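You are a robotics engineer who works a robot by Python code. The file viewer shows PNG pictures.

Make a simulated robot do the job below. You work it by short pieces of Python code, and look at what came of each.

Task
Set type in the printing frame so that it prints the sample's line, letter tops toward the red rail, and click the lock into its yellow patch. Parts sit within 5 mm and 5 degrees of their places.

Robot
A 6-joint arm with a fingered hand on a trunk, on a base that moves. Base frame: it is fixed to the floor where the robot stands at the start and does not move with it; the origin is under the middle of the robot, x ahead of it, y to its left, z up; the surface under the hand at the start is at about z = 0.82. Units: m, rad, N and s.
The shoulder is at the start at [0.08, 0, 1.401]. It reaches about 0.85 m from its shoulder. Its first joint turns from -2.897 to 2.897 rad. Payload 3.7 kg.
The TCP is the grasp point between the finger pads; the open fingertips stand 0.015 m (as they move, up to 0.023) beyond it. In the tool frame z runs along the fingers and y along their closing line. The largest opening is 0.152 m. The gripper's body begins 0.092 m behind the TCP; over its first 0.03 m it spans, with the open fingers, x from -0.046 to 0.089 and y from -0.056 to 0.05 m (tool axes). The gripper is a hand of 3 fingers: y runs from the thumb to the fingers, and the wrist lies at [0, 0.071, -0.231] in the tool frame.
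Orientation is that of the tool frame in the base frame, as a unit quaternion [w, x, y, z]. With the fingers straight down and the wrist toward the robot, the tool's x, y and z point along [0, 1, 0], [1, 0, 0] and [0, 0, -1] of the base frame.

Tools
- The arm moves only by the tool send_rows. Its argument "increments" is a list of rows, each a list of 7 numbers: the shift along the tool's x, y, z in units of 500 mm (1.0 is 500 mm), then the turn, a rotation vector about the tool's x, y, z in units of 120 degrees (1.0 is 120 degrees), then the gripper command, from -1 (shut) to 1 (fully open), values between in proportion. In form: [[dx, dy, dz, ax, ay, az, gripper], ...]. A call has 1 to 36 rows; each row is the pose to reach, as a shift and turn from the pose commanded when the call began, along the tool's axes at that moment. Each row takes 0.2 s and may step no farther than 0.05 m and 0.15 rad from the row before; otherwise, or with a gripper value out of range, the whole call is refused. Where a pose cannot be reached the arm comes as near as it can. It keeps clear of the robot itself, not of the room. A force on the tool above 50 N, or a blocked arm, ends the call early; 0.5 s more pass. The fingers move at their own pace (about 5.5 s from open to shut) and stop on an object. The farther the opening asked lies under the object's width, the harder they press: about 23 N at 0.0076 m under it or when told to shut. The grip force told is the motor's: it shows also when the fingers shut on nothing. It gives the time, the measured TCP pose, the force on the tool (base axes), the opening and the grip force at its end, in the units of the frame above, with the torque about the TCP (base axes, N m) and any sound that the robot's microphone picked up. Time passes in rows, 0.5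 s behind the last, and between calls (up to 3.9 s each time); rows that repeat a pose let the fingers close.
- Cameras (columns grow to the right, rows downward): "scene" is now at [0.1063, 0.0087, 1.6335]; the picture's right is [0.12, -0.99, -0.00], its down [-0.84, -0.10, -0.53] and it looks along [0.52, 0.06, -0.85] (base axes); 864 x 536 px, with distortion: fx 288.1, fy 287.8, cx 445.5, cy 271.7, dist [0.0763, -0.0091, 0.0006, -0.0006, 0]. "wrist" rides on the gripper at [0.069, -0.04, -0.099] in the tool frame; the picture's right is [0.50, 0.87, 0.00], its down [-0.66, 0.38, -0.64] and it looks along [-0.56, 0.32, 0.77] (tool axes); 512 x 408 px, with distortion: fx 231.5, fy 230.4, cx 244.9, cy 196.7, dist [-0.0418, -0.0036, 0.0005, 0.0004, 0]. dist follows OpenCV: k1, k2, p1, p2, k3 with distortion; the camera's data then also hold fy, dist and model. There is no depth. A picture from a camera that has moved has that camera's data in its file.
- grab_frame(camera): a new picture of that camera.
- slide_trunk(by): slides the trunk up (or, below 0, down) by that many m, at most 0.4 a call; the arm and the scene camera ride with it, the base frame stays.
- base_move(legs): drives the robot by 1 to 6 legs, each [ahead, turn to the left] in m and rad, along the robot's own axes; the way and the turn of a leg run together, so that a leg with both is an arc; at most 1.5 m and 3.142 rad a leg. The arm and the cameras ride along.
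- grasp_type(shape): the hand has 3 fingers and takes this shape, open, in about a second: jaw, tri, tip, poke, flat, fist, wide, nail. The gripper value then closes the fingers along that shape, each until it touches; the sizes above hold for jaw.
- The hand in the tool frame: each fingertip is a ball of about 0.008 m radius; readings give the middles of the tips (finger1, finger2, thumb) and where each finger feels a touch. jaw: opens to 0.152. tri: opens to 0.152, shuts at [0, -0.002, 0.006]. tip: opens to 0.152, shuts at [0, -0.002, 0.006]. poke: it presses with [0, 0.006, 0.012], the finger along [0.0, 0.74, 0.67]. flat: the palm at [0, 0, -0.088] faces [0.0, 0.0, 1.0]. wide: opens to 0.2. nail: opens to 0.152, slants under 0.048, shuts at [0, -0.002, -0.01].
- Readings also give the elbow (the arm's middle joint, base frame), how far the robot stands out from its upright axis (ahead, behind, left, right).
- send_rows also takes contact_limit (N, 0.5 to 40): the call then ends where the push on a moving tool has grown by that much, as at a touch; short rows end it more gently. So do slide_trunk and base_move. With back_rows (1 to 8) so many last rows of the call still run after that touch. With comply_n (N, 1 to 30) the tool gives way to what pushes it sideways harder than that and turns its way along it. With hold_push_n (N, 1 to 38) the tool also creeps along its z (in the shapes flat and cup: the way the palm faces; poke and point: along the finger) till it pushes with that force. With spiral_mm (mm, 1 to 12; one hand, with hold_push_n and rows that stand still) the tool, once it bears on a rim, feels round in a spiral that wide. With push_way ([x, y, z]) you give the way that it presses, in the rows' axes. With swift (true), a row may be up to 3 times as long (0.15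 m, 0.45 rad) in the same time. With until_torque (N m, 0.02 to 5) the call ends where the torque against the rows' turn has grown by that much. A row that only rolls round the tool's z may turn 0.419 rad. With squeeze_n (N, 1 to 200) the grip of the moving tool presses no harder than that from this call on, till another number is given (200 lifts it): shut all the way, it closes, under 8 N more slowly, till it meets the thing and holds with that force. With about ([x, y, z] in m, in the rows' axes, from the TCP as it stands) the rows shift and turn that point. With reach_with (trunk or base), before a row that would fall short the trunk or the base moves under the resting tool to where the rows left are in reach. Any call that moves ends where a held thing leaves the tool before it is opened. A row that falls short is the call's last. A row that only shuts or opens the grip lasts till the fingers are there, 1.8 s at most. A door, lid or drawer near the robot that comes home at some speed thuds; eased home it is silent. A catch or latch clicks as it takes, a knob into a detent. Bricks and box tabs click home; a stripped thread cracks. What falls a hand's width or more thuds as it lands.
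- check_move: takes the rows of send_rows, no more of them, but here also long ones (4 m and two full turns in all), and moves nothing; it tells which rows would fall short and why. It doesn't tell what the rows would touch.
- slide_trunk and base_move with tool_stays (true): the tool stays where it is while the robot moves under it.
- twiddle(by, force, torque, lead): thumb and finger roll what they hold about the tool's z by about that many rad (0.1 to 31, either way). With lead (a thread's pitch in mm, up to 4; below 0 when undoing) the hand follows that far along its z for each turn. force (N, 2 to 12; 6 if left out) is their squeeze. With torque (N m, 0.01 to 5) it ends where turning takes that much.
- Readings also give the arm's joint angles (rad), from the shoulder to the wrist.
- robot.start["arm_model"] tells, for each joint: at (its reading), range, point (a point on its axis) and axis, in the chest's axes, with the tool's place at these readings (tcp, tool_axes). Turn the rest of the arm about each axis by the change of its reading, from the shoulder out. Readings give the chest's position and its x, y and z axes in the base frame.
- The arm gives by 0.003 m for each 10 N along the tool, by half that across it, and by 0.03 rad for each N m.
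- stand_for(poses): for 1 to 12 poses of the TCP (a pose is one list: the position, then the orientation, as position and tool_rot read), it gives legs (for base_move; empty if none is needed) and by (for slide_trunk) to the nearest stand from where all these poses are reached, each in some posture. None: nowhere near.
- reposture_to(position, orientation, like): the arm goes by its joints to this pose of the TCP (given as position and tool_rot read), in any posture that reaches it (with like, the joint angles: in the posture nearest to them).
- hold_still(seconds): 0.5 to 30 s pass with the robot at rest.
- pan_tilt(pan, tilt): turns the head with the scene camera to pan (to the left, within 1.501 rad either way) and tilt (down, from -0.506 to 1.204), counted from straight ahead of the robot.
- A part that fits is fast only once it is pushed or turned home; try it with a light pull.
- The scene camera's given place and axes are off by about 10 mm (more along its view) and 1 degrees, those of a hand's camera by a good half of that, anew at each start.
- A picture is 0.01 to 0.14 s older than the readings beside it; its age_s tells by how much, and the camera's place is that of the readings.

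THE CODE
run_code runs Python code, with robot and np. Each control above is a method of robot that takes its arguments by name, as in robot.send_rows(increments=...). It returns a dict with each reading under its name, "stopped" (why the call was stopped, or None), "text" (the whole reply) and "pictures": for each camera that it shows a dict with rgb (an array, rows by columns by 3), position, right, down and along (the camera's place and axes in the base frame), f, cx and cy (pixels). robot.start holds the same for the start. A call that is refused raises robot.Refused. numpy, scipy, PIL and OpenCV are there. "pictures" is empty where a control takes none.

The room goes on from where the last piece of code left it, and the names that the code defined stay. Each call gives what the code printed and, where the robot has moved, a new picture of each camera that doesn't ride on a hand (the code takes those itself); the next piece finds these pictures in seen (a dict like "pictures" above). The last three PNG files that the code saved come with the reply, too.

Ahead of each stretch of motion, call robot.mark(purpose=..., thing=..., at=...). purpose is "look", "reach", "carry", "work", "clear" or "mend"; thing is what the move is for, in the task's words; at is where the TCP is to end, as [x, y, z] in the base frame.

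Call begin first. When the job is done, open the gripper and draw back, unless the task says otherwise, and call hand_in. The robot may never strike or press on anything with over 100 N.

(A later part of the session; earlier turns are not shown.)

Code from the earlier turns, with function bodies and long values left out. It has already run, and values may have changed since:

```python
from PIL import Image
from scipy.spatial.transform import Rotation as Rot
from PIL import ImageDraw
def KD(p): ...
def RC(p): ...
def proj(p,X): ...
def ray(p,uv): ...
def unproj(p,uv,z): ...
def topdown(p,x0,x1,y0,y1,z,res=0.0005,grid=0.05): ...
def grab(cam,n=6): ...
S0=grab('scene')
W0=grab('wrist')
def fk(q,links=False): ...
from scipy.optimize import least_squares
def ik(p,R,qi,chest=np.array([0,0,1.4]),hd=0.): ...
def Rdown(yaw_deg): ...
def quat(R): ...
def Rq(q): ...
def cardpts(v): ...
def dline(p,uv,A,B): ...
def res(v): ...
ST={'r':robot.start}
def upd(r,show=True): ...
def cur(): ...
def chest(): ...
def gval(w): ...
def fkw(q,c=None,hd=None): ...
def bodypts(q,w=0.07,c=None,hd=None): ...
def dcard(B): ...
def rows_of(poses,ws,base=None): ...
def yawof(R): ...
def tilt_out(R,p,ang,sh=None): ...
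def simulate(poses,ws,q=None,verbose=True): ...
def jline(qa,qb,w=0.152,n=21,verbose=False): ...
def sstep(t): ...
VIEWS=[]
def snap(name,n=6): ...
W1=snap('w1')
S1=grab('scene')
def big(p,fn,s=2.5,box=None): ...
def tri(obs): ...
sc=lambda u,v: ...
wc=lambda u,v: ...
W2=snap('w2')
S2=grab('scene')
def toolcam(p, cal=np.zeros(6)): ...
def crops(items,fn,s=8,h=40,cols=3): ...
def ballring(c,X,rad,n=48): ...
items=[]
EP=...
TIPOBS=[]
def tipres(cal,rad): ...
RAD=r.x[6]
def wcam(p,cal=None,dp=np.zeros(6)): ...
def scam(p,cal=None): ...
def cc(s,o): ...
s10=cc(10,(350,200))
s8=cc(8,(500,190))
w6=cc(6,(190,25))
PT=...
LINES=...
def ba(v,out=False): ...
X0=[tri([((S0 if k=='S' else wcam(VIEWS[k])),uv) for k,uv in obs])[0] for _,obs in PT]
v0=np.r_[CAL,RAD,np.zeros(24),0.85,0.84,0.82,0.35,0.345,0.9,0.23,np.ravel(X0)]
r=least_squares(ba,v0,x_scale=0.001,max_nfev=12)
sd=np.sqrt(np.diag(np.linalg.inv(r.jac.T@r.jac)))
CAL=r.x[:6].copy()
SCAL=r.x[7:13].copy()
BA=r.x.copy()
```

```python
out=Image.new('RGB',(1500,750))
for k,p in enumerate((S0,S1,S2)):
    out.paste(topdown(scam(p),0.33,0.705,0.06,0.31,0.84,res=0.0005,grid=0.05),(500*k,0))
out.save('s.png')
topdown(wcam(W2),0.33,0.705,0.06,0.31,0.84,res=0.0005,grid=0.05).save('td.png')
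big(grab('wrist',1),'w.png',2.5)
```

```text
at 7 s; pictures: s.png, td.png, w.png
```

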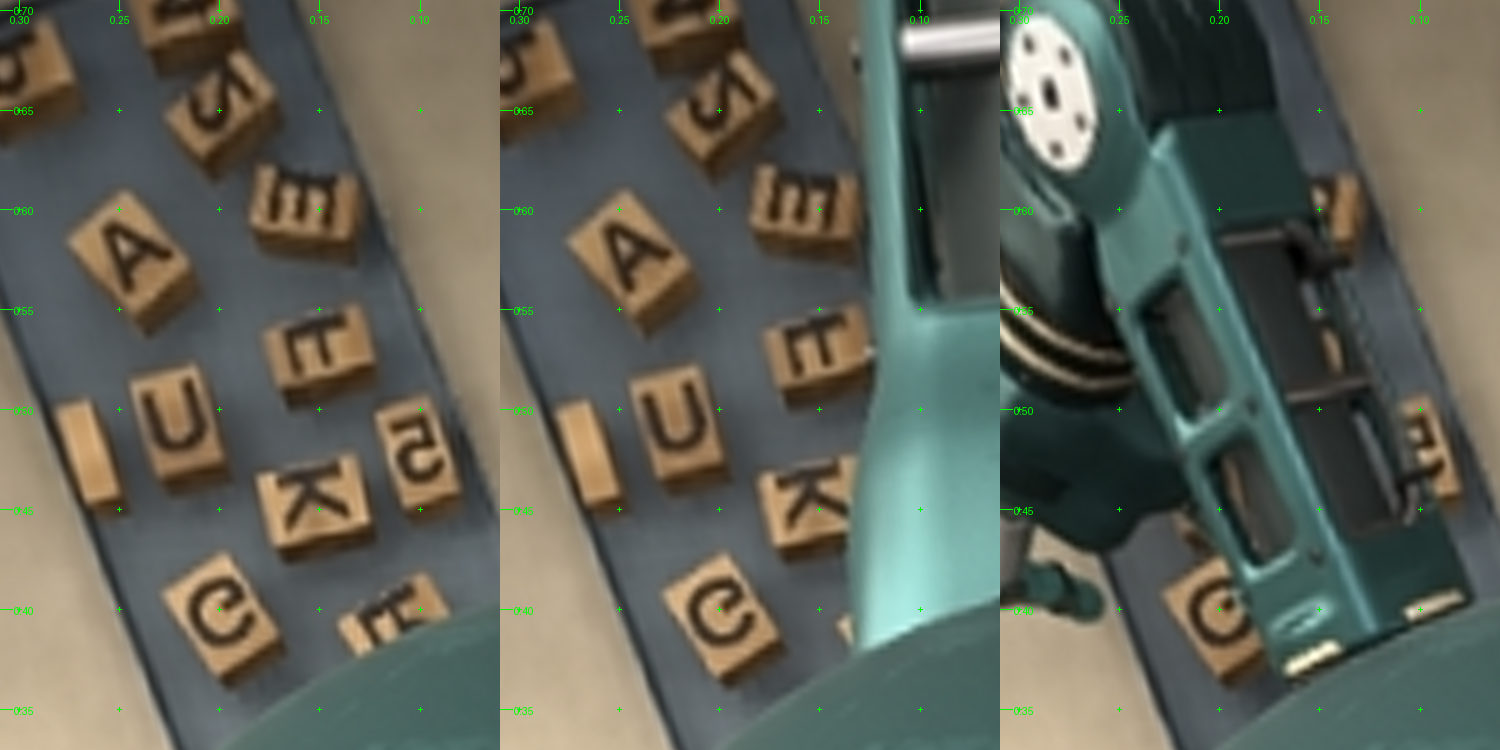

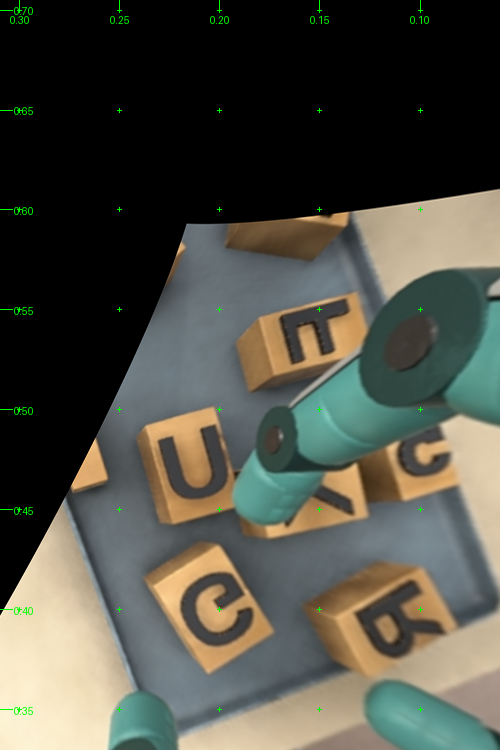

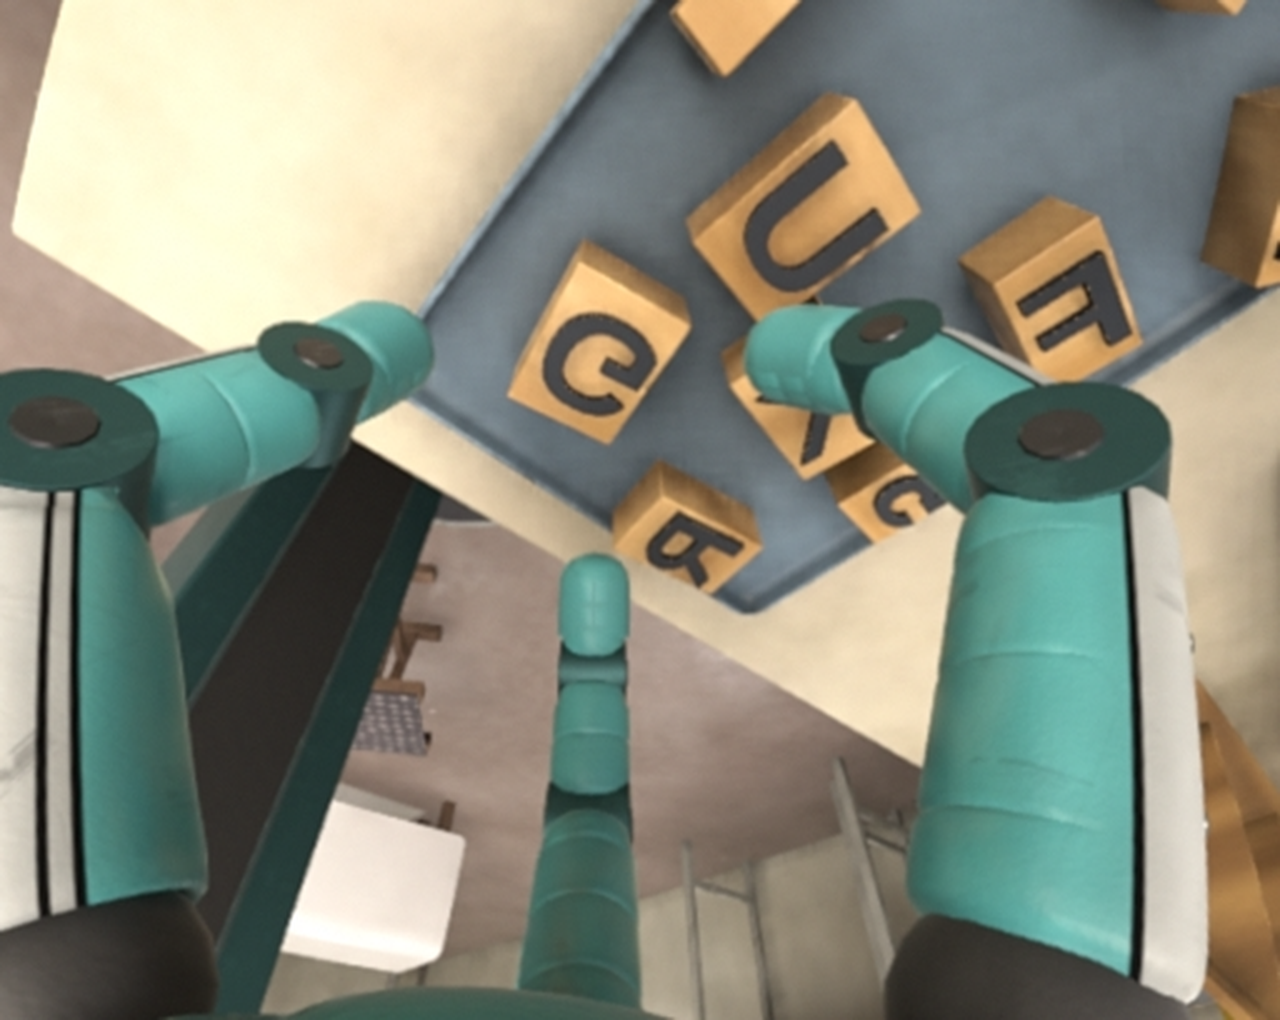

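```python
PTall=PT; PT=[p for i,p in enumerate(PTall) if i not in (4,5,6,12)]
X0=[tri([((scam(S0) if k=='S' else wcam(VIEWS[k])),uv) for k,uv in obs])[0] for _,obs in PT]
v0=np.r_[BA[:38],np.ravel(X0)]
r=least_squares(ba,v0,x_scale=0.001,max_nfev=12); ba(r.x,True)
sd=np.sqrt(np.diag(np.linalg.inv(r.jac.T@r.jac)))
print('cal',r.x[:7],sd[:7]); print('scal',r.x[7:13]); print(r.x[13:31].reshape(3,6)); print('h',r.x[31:38],sd[31:38])
CAL=r.x[:6].copy(); SCAL=r.x[7:13].copy(); BA=r.x.copy()
print('tip rms mm',np.sqrt(np.mean(np.square(tipres(CAL,BA[6]))))*0.8)
c=wcam(W2); ZT=BA[31]
for nm,top,bot in [('G',w6(254,479),w6(265,424)),('G',w6(521,633),w6(503,560)),('U',w6(910,87),w6(848,70)),('R',w6(455,1043),w6(447,955)),('F',wc(995,282),wc(961,264)),('F',wc(1098,218),wc(1053,198))]:
    X=unproj(c,top,ZT); zs=np.linspace(0.8,0.84,81); e=[np.linalg.norm(proj(c,[X[0],X[1],z])-bot) for z in zs]; print(nm,X,zs[np.argmin(e)],min(e))
```

```text
top [0.414  0.2346 0.8455] [ 0.2  0.9  0.1 -0.1]
top [0.4338 0.203  0.8455] [ 0.4  0.  -0.1 -0.1]
top [0.3912 0.1762 0.8454] [-0.1 -0.5 -0.1  0.1]
top [0.3714 0.2085 0.8455] [-0.5  0.1  0.1  0.1]
top [0.437  0.1799 0.8454] [-0.4 -0.6 -0.   0.2]
top [0.4474 0.1301 0.8455] [-0.2 -0.1  0.   0.1]
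top [0.3988 0.1465 0.8455] [ 0.6  0.2 -0.1 -0.2]
top [0.4228 0.1046 0.8454] [-0.4 -0.1  0.1  0.2]
top [0.4553 0.1136 0.8455] [ 0.2 -0.3 -0.1 -0.1]
top [0.5161 0.1764 0.8455] [ 0.3 -0.4 -0.1 -0. ]
top [0.5439 0.1826 0.8455] [ 0.6  0.3 -0.  -0.1]
top [0.556  0.1362 0.8455] [-0.3  0.3  0.1  0.1]
None [ 0.724  -0.5387  1.0443] [ 0.7  0.5  0.6 -0.2 -0.2 -0. ]
None [ 0.7076 -0.5447  1.0006] [-0.3 -0.6 -0.4 -0.1]
None [ 0.6315 -0.5791  0.8191] [-0.1  0.3  0.1  0.2]
None [ 0.5579 -0.2311  0.9388] [0.  0.1 0.  0. ]
None [ 0.6908 -0.4636  1.0315] [-0.3 -0.3 -0.2  0. ]
None [ 0.6202 -0.1487  0.8193] [-0.  0.  0.  0.]
rail [0.7173 0.0449 0.8415] [-0.1  0.3  0.1  0.1]
rail [ 0.7933 -0.2931  0.8415] [-0.1  0.1  0.   0.1]
tab [ 0.6367 -0.6743  0.818 ] [-0.1  0.1  0.   0.2]
tab [ 1.1429 -0.4683  0.818 ] [-0.  -0.2 -0.1 -0.2]
front [ 0.3  0.1 -0.2  0.1 -0.1  0.1 -0.3  0.1 -0.2]
back [-0.1  0.4 -0.  -0.1]
left [ 0.2 -0.3  0.4 -0.1]
cal [-0.0044  0.0092  0.0047  0.0144 -0.0051 -0.0031  0.0091] [0.0005 0.0006 0.0008 0.0032 0.0031 0.0029 0.0003]
scal [ 0.0029  0.0162 -0.0079  0.0062 -0.0025 -0.0118]
[[ 0.0002  0.0001 -0.     -0.0004  0.0001  0.0007]
 [-0.     -0.0001 -0.      0.0006  0.0002 -0.0017]
 [-0.0001  0.0001  0.     -0.0002  0.0003  0.0001]]
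h [0.8455 0.8415 0.818  0.3723 0.3475 0.8933 0.2176] [0.0016 0.0026 0.0019 0.0029 0.0014 0.0032 0.0017]
tip rms mm 0.3101913500300487
G [0.414  0.2345 0.8455] 0.8235 0.09046344598274496
G [0.434  0.2029 0.8455] 0.8205 0.37102430264541536
U [0.4912 0.2386 0.8455] 0.8235 0.33634706413374965
R [0.3989 0.1461 0.8455] 0.8225 0.1996028116930568
F [0.5164 0.1762 0.8455] 0.826 2.0445961728787756
F [0.5441 0.1824 0.8455] 0.824 0.18376962056262577
at 7 s; pictures: none, as the robot has not moved
```

```python
big(W1,'a.png',14,(220,62,315,135)); big(W1,'b.png',20,(170,215,230,260)); big(S2,'c.png',16,(445,222,535,266))
```

```text
at 7 s; pictures: a.png, b.png, c.png
```

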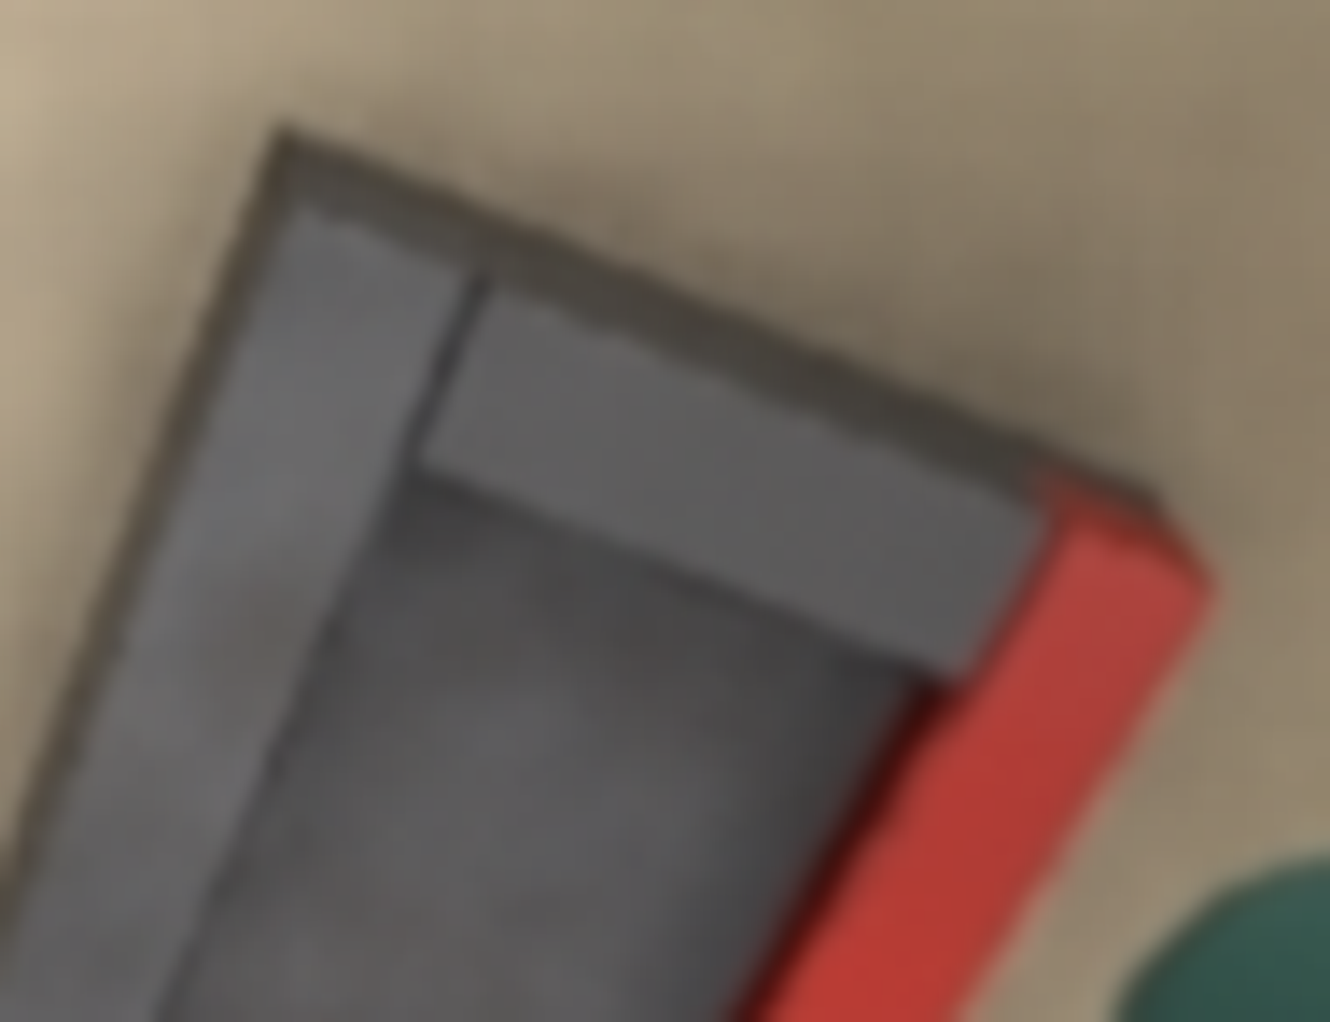

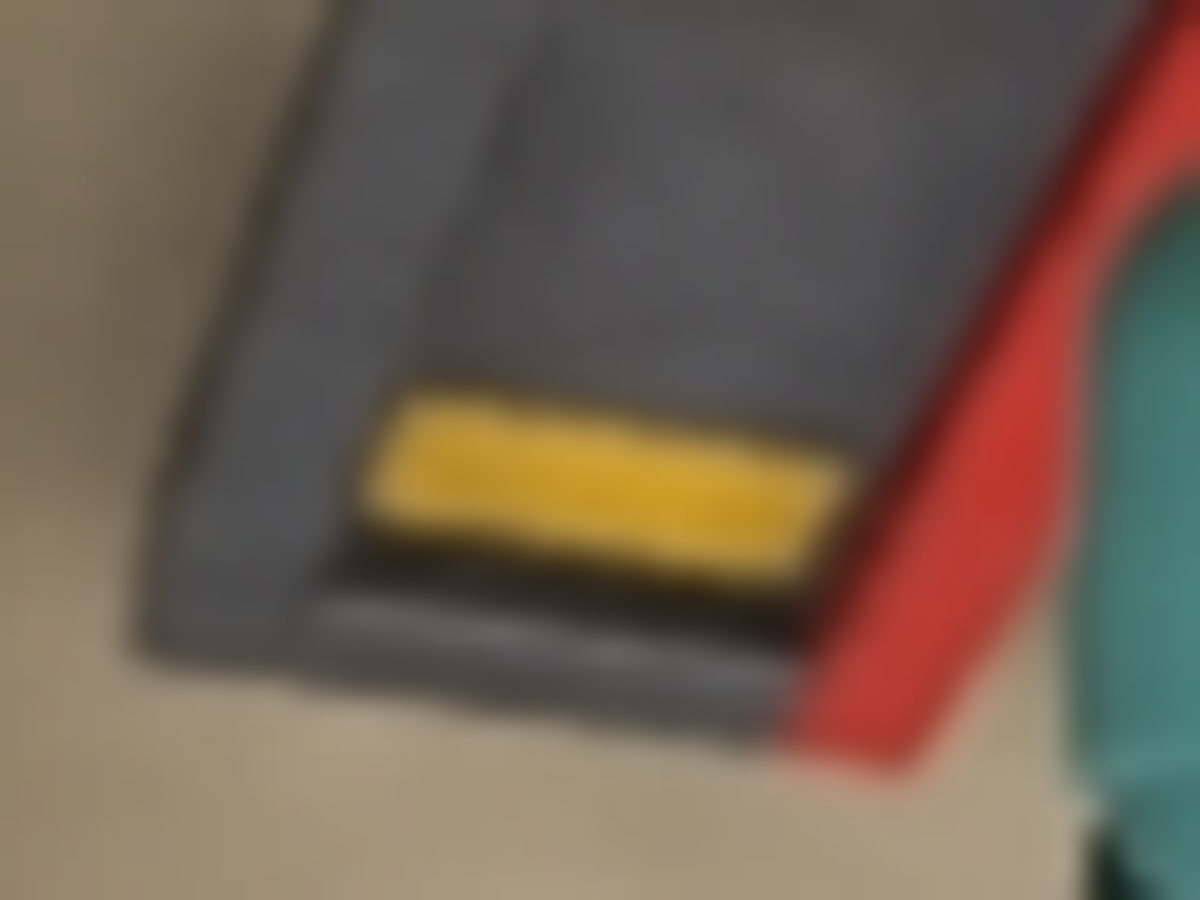

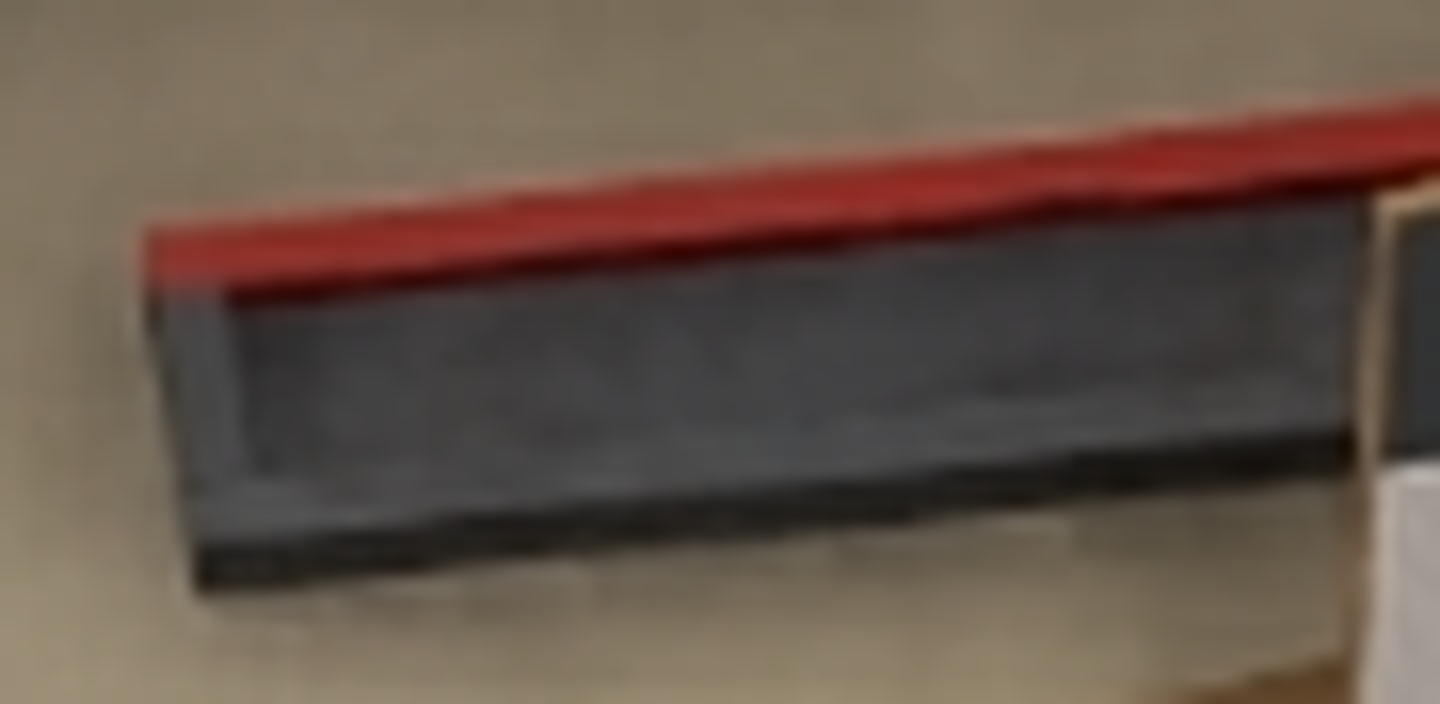

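```python
a14=cc(14,(220,62)); b20=cc(20,(170,215)); c16=cc(16,(445,222))
c=wcam(W1,dp=BA[19:25]); ZR=0.8405
A=unproj(c,a14(1222,583),ZR); B=unproj(c,b20(912,783),ZR)
ea=(B-A)/np.linalg.norm(B-A); eu=np.array([-ea[1],ea[0],0]); print(A,B,np.degrees(np.arctan2(eu[1],eu[0])))
def fr(X): return np.array([(X-A)@ea,(X-A)@eu])*1000
for nm,uv in [('FL top',a14(297,203)),('FL bot',a14(279,120)),('BL bot',a14(1158,487)),('red in top',a14(1075,520)),('red in bot',a14(1035,468)),('red in bot2',a14(915,675)),('red in bot3',a14(725,1010)),('red chamf low',a14(765,1010)),('front in top',a14(470,272)),('endwall f',a14(492,285)),('endwall in f',a14(415,468)),('endwall in b',a14(955,682)),('FR top',b20(130,655)),('patch NL',b20(405,388)),('patch FL',b20(865,455)),('patch FR',b20(790,592)),('patch NR',b20(345,520)),('Rwall chamf low',b20(560,618))]:
    print('%16s'%nm,*[fr(unproj(c,uv,z)).round(1) for z in (ZR,ZR-0.004,ZR-0.008,ZR-0.012,ZR-0.02)])
s=scam(S2)
for nm,uv in [('red out',c16(700,163)),('red chamf low',c16(700,242)),('red bot',c16(700,268)),('front top',c16(700,497)),('front bot',c16(700,550)),('front in',c16(300,478))]:
    print('%16s'%nm,*[fr(unproj(s,uv,z)).round(1) for z in (ZR,ZR-0.004,ZR-0.008,ZR-0.012,ZR-0.02)])
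```

```text
[0.7183 0.0447 0.8405] [ 0.7936 -0.2963  0.8405] 12.453609059159225
          FL top [  0.4 -81.8] [  1.5 -81.1] [  2.7 -80.4] [  3.8 -79.7] [  6.1 -78.3]
          FL bot [ -4.5 -85.2] [ -3.5 -84.5] [ -2.4 -83.9] [ -1.3 -83.2] [  0.8 -81.9]
          BL bot [-4.9 -9.4] [-3.8 -7.5] [-2.8 -5.7] [-1.7 -3.8] [ 0.4 -0.2]
      red in top [ -0.1 -14.3] [  1.1 -12.5] [  2.2 -10.7] [ 3.4 -9. ] [ 5.6 -5.4]
      red in bot [ -2.5 -19.5] [ -1.4 -17.9] [ -0.3 -16.2] [  0.8 -14.5] [  3.  -11.1]
     red in bot2 [ 16.3 -19.9] [ 17.7 -18.2] [ 19.1 -16.6] [ 20.5 -14.9] [ 23.3 -11.5]
     red in bot3 [ 50.3 -20.3] [ 52.2 -18.6] [ 54.1 -16.9] [ 56.  -15.2] [ 59.9 -11.9]
   red chamf low [ 49.  -16.9] [ 50.9 -15.1] [ 52.8 -13.4] [ 54.7 -11.7] [58.5 -8.2]
    front in top [  0.2 -67.8] [  1.4 -66.8] [  2.5 -65.9] [  3.7 -65. ] [  6.  -63.1]
       endwall f [  0.5 -65.8] [  1.7 -64.9] [  2.8 -63.9] [  4.  -62.9] [  6.2 -61. ]
    endwall in f [ 15.5 -65.7] [ 16.8 -64.8] [ 18.2 -63.8] [ 19.6 -62.8] [ 22.4 -60.9]
    endwall in b [ 15.6 -16.5] [ 17.  -14.7] [ 18.4 -13. ] [ 19.7 -11.2] [22.5 -7.8]
          FR top [347.  -82.4] [353.6 -81.7] [360.2 -81. ] [366.8 -80.3] [380.  -78.9]
        patch NL [293.3 -66.8] [299.  -65.9] [304.8 -64.9] [310.5 -64. ] [322.  -62.1]
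        patch FL [291.4 -22.7] [297.2 -21.1] [302.9 -19.4] [308.6 -17.8] [320.1 -14.5]
        patch FR [316.9 -22.7] [323.  -21.1] [329.1 -19.5] [335.3 -17.8] [347.5 -14.6]
        patch NR [316.8 -67.3] [322.9 -66.4] [329.  -65.5] [335.2 -64.5] [347.4 -62.7]
 Rwall chamf low [328.1 -43.3] [334.4 -42. ] [340.7 -40.7] [347.  -39.3] [359.6 -36.7]
         red out [123.4   4.7] [124.6   7.9] [125.7  11. ] [126.8  14.2] [129.   20.6]
   red chamf low [119.3 -16.9] [120.4 -13.8] [121.5 -10.8] [122.6  -7.7] [124.8  -1.6]
         red bot [118.  -23.9] [119.1 -20.9] [120.2 -17.8] [121.2 -14.8] [123.4  -8.7]
       front top [106.6 -83.5] [107.6 -80.7] [108.6 -78. ] [109.7 -75.3] [111.7 -69.8]
       front bot [104.  -96.7] [105.  -94.1] [106.1 -91.4] [107.1 -88.7] [109.1 -83.4]
        front in [ 24.2 -68.8] [ 24.8 -66. ] [ 25.4 -63.2] [ 26.1 -60.4] [ 27.3 -54.8]
at 7 s; pictures: none, as the robot has not moved
```

```python
c=toolcam(W2,CAL)
def infinger(uv,ang,off):
    e=np.array([np.cos(np.radians(ang)),np.sin(np.radians(ang)),0]); n=np.array([-e[1],e[0],0]); 
    if n@c['position']<0: n=-n
    d=ray(c,uv)[0]; t=(off-c['position']@n)/(d@n); X=c['position']+t*d; return np.round([X@e*1000,X[2]*1000],1)
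print('distal joint',infinger(wc(884,328),30,0.0105),infinger(wc(317,353),270,0.0105))
print('middle joint',infinger(wc(1061,434),30,0.012),infinger(wc(55,423),270,0.012))
print('distal disc rim',infinger(wc(832,352),30,0.0095),infinger(wc(942,318),30,0.0095))
def rectfit(pts):
    # corners in order: top-left, top-right, bottom-right, bottom-left of the letter as seen from above (None where hidden)
    sg=np.array([[-1,1],[1,1],[1,-1],[-1,-1]]); ok=[i for i,p in enumerate(pts) if p is not None]; P=np.array([pts[i][:2] for i in ok])
    def f(v):
        u=np.array([np.cos(v[2]),np.sin(v[2])]); rt=np.array([u[1],-u[0]])
        return np.r_[(v[:2]+np.outer(sg[ok,0],rt)*v[3]/2+np.outer(sg[ok,1],u)*v[4]/2-P).ravel(),0.02*(v[4]-0.05),0.002*(v[3]-0.033)]
    best=min((least_squares(f,np.r_[P.mean(0),a,0.033,0.05],bounds=([-9,-9,-9,0.01,0.03],[9,9,9,0.06,0.07])) for a in (0,1.6,3.1,-1.6)),key=lambda r:r.cost)
    v=best.x.copy(); v[2]=np.degrees(v[2])%360; return v
cw=wcam(W2)
G=rectfit([unproj(cw,w6(*uv),ZT) for uv in [(320,918),(77,799),(254,479),(521,633)]]); print('G',G)
U=rectfit([unproj(cw,w6(910,87),ZT),unproj(cw,w6(1073,356),ZT),None,unproj(cw,w6(524,430),ZT)]); print('U',U)
```

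```text
distal joint [ 56.6 -15.2] [ 50.2 -18.3]
middle joint [ 62.4 -48.7] [ 63.8 -49.4]
distal disc rim [ 49.  -13.7] [ 63.6 -17.5]
G [  0.4027   0.2056 211.8171   0.0377   0.05  ]
U [ 0.4724  0.2152 15.9348  0.0347  0.0493]
at 7 s; pictures: none, as the robot has not moved
```

```python
from scipy.spatial.transform import Slerp
def line(p1,R1,n=None,start=None,step=0.025,ease=True):
    p0,R0=start if start is not None else cur(); p1=np.array(p1,float)
    ang=np.linalg.norm(Rot.from_matrix(R0.T@R1).as_rotvec())
    if n is None: n=int(max(1,np.ceil(np.linalg.norm(p1-p0)/step),np.ceil(ang/0.09)))
    sl=Slerp([0,1],Rot.from_matrix([R0,R1])); ts=np.arange(1,n+1)/n
    if ease: ts=0.5*ts+0.5*sstep(ts)
    return [(p0+(p1-p0)*t,sl(min(t,1)).as_matrix()) for t in ts]
def go(poses,ws,show=True,**kw):
    rows=rows_of(poses,ws); c=robot.check_move(increments=rows)['text']
    if not c.startswith('every'): print('NOT SENT:',c); raise RuntimeError('short')
    r=upd(robot.send_rows(increments=rows,**kw),False)
    if show: brief(r)
    return r
def brief(r):
    print('\n'.join(l for l in r['text'].split('\n') if not l.startswith(('chest axes','head pan','stands out','robot x','trunk travel','elbow','shape','joints allow'))))
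def pinch_tcp(c,psi,z,shift=0.):
    R=Rdown(psi); return np.array([c[0],c[1],z])-R[:,1]*(0.019+shift),R
tp,R=pinch_tcp(G,G[2]+90,0.868,0.003)
r=go(line(tp,R,4),0.067)
W3=snap('w3'); big(W3,'w.png',2.5)
def tipsw(r=None):
    r=ST['r'] if r is None else r
    return np.array(r['position'])+np.array(r['fingertips'])@Rq(r['tool_rot']).T
def tdv(p,cx,cy,z,fn,half=0.06,rects=(),tips=True,res=0.00012,cam=None):
    im=topdown(cam or wcam(p),cx-half,cx+half,cy-half,cy+half,z,res=res,grid=0.01); d=ImageDraw.Draw(im)
    f=lambda X:((cy+half-X[1])/res,(cx+half-X[0])/res)
    if tips:
        for X in tipsw(p['r']):
            u,v=f(X); rr=0.008/res; d.ellipse([u-rr,v-rr,u+rr,v+rr],outline=(255,0,0))
    for v in rects:
        P=corners(v); d.line([f(x) for x in list(P)+[P[0]]],fill=(0,0,255))
    im.save(fn); return lambda u,v: np.array([cx+half-v*res,cy+half-u*res,z])
def corners(v):
    a=np.radians(v[2]); u=np.array([np.cos(a),np.sin(a)]); rt=np.array([u[1],-u[0]])
    return np.array([v[:2]+sx*rt*v[3]/2+sy*u*v[4]/2 for sx,sy in [[-1,1],[1,1],[1,-1],[-1,-1]]])
back=tdv(W3,G[0],G[1],ZT,'td.png',rects=[G,U])
```

```text
t: 8.3
position: [0.3902, 0.2218, 0.8674]
tool_rot: [0.003, 0.961, 0.276, -0.001]
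ft_force: [0.4, -0.2, 0.4]
torque: [0.02, 0.02, -0.02]
gripper_width: 0.0663
finger_force: 0.0
fingertips: [[0.0363, 0.0211, 0.0065], [-0.036, 0.0212, 0.0061], [-0.0001, -0.0417, 0.0073]]
joint angles: [-0.44, 0.26, 0.0, 1.515, 0.712, -1.806, 1.614]
chest position: [-0.0005, 0.0007, 1.4001]
at 8 s; pictures: scene, w.png, td.png
```

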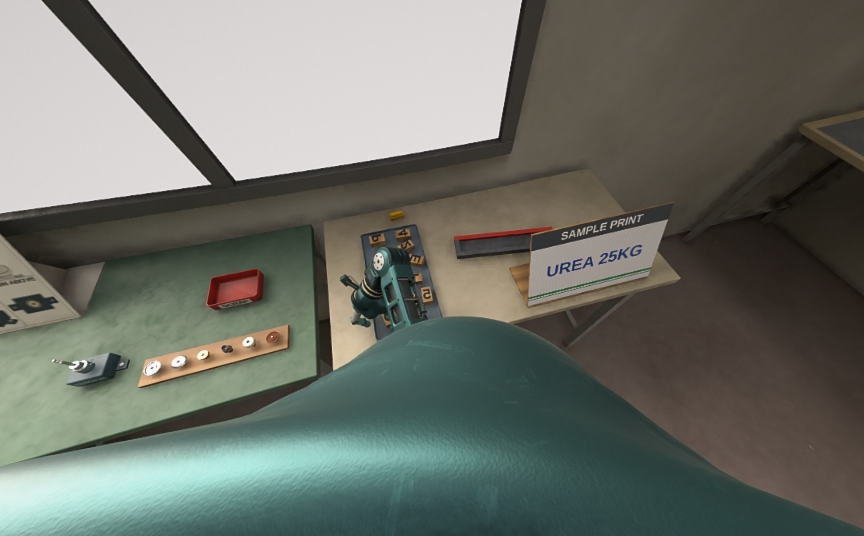

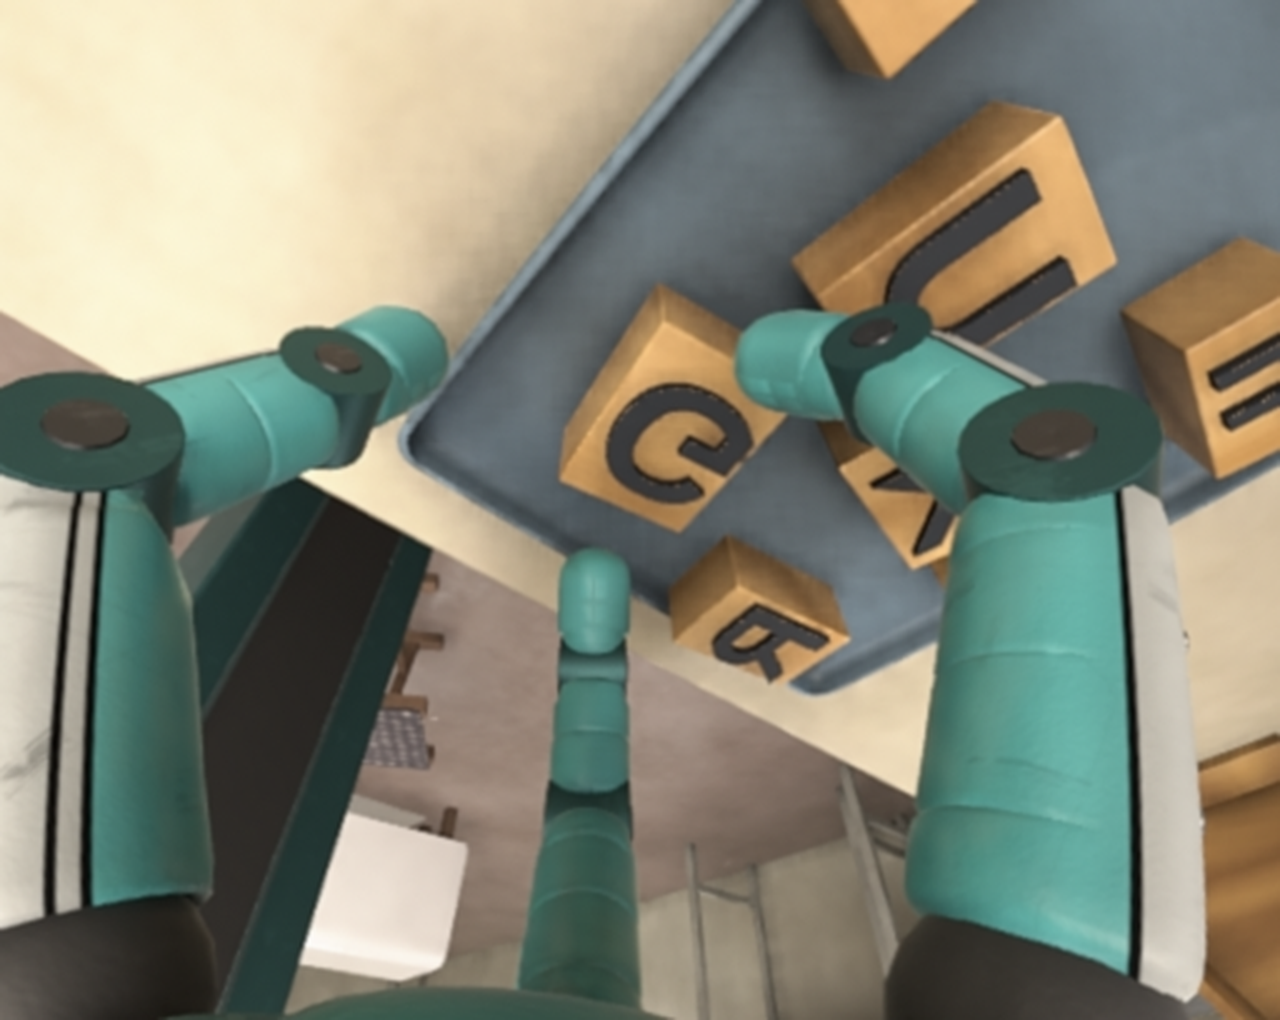

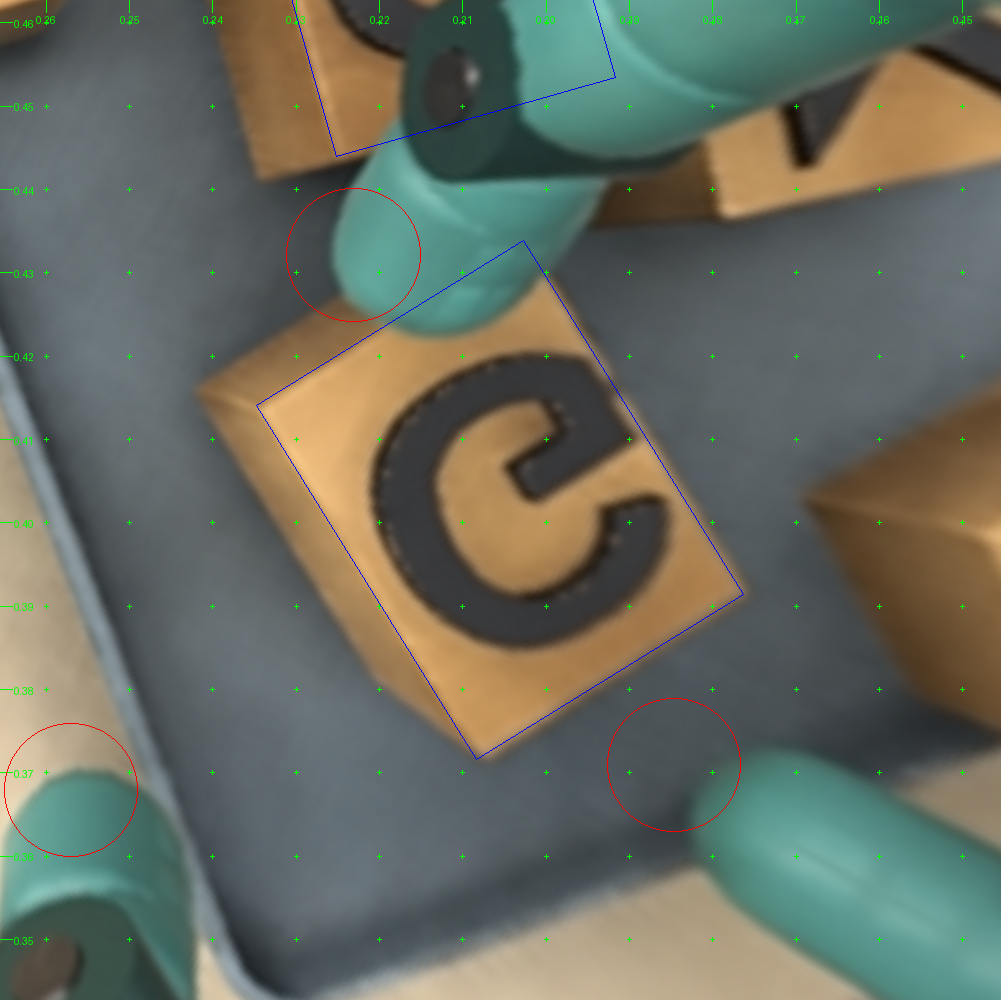

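```python
tp,R=pinch_tcp(G,G[2]+90,0.846,0.003)
r=go(line(tp,R,4),0.067,contact_limit=4)
if not r['stopped']:
    r=go([cur()]*2,0.055,squeeze_n=8)
W4=snap('w4'); big(W4,'w.png',2.5)
back=tdv(W4,G[0],G[1],ZT,'td.png',rects=[G,U])
```

```text
t: 9.7
position: [0.3913, 0.226, 0.8482]
tool_rot: [-0.001, 0.962, 0.273, -0.002]
ft_force: [-0.2, 0.4, -1.4]
torque: [-0.01, 0.03, 0.0]
gripper_width: 0.0663
finger_force: 0.1
fingertips: [[0.0363, 0.0211, 0.0065], [-0.036, 0.0212, 0.0061], [-0.0001, -0.0417, 0.0073]]
joint angles: [-0.445, 0.264, 0.0, 1.435, 0.707, -1.737, 1.571]
chest position: [-0.0003, 0.0008, 1.4001]
t: 11.2
position: [0.3913, 0.226, 0.8485]
tool_rot: [-0.001, 0.962, 0.272, 0.0]
ft_force: [0.7, -0.1, 1.1]
mean force: [-0.1, 0.36, 0.3]
torque: [0.03, -0.02, -0.01]
gripper_width: 0.0554
finger_force: 0.1
fingertips: [[0.0323, 0.0195, 0.007], [-0.0324, 0.0187, 0.0068], [0.0, -0.0364, 0.0057]]
touch: [[0.0251, 0.018, 0.0069], [-0.0253, 0.0194, 0.007], -]
joint angles: [-0.445, 0.262, 0.0, 1.436, 0.709, -1.737, 1.573]
chest position: [-0.0004, 0.0007, 1.4001]
at 11 s; pictures: scene, w.png, td.png
```

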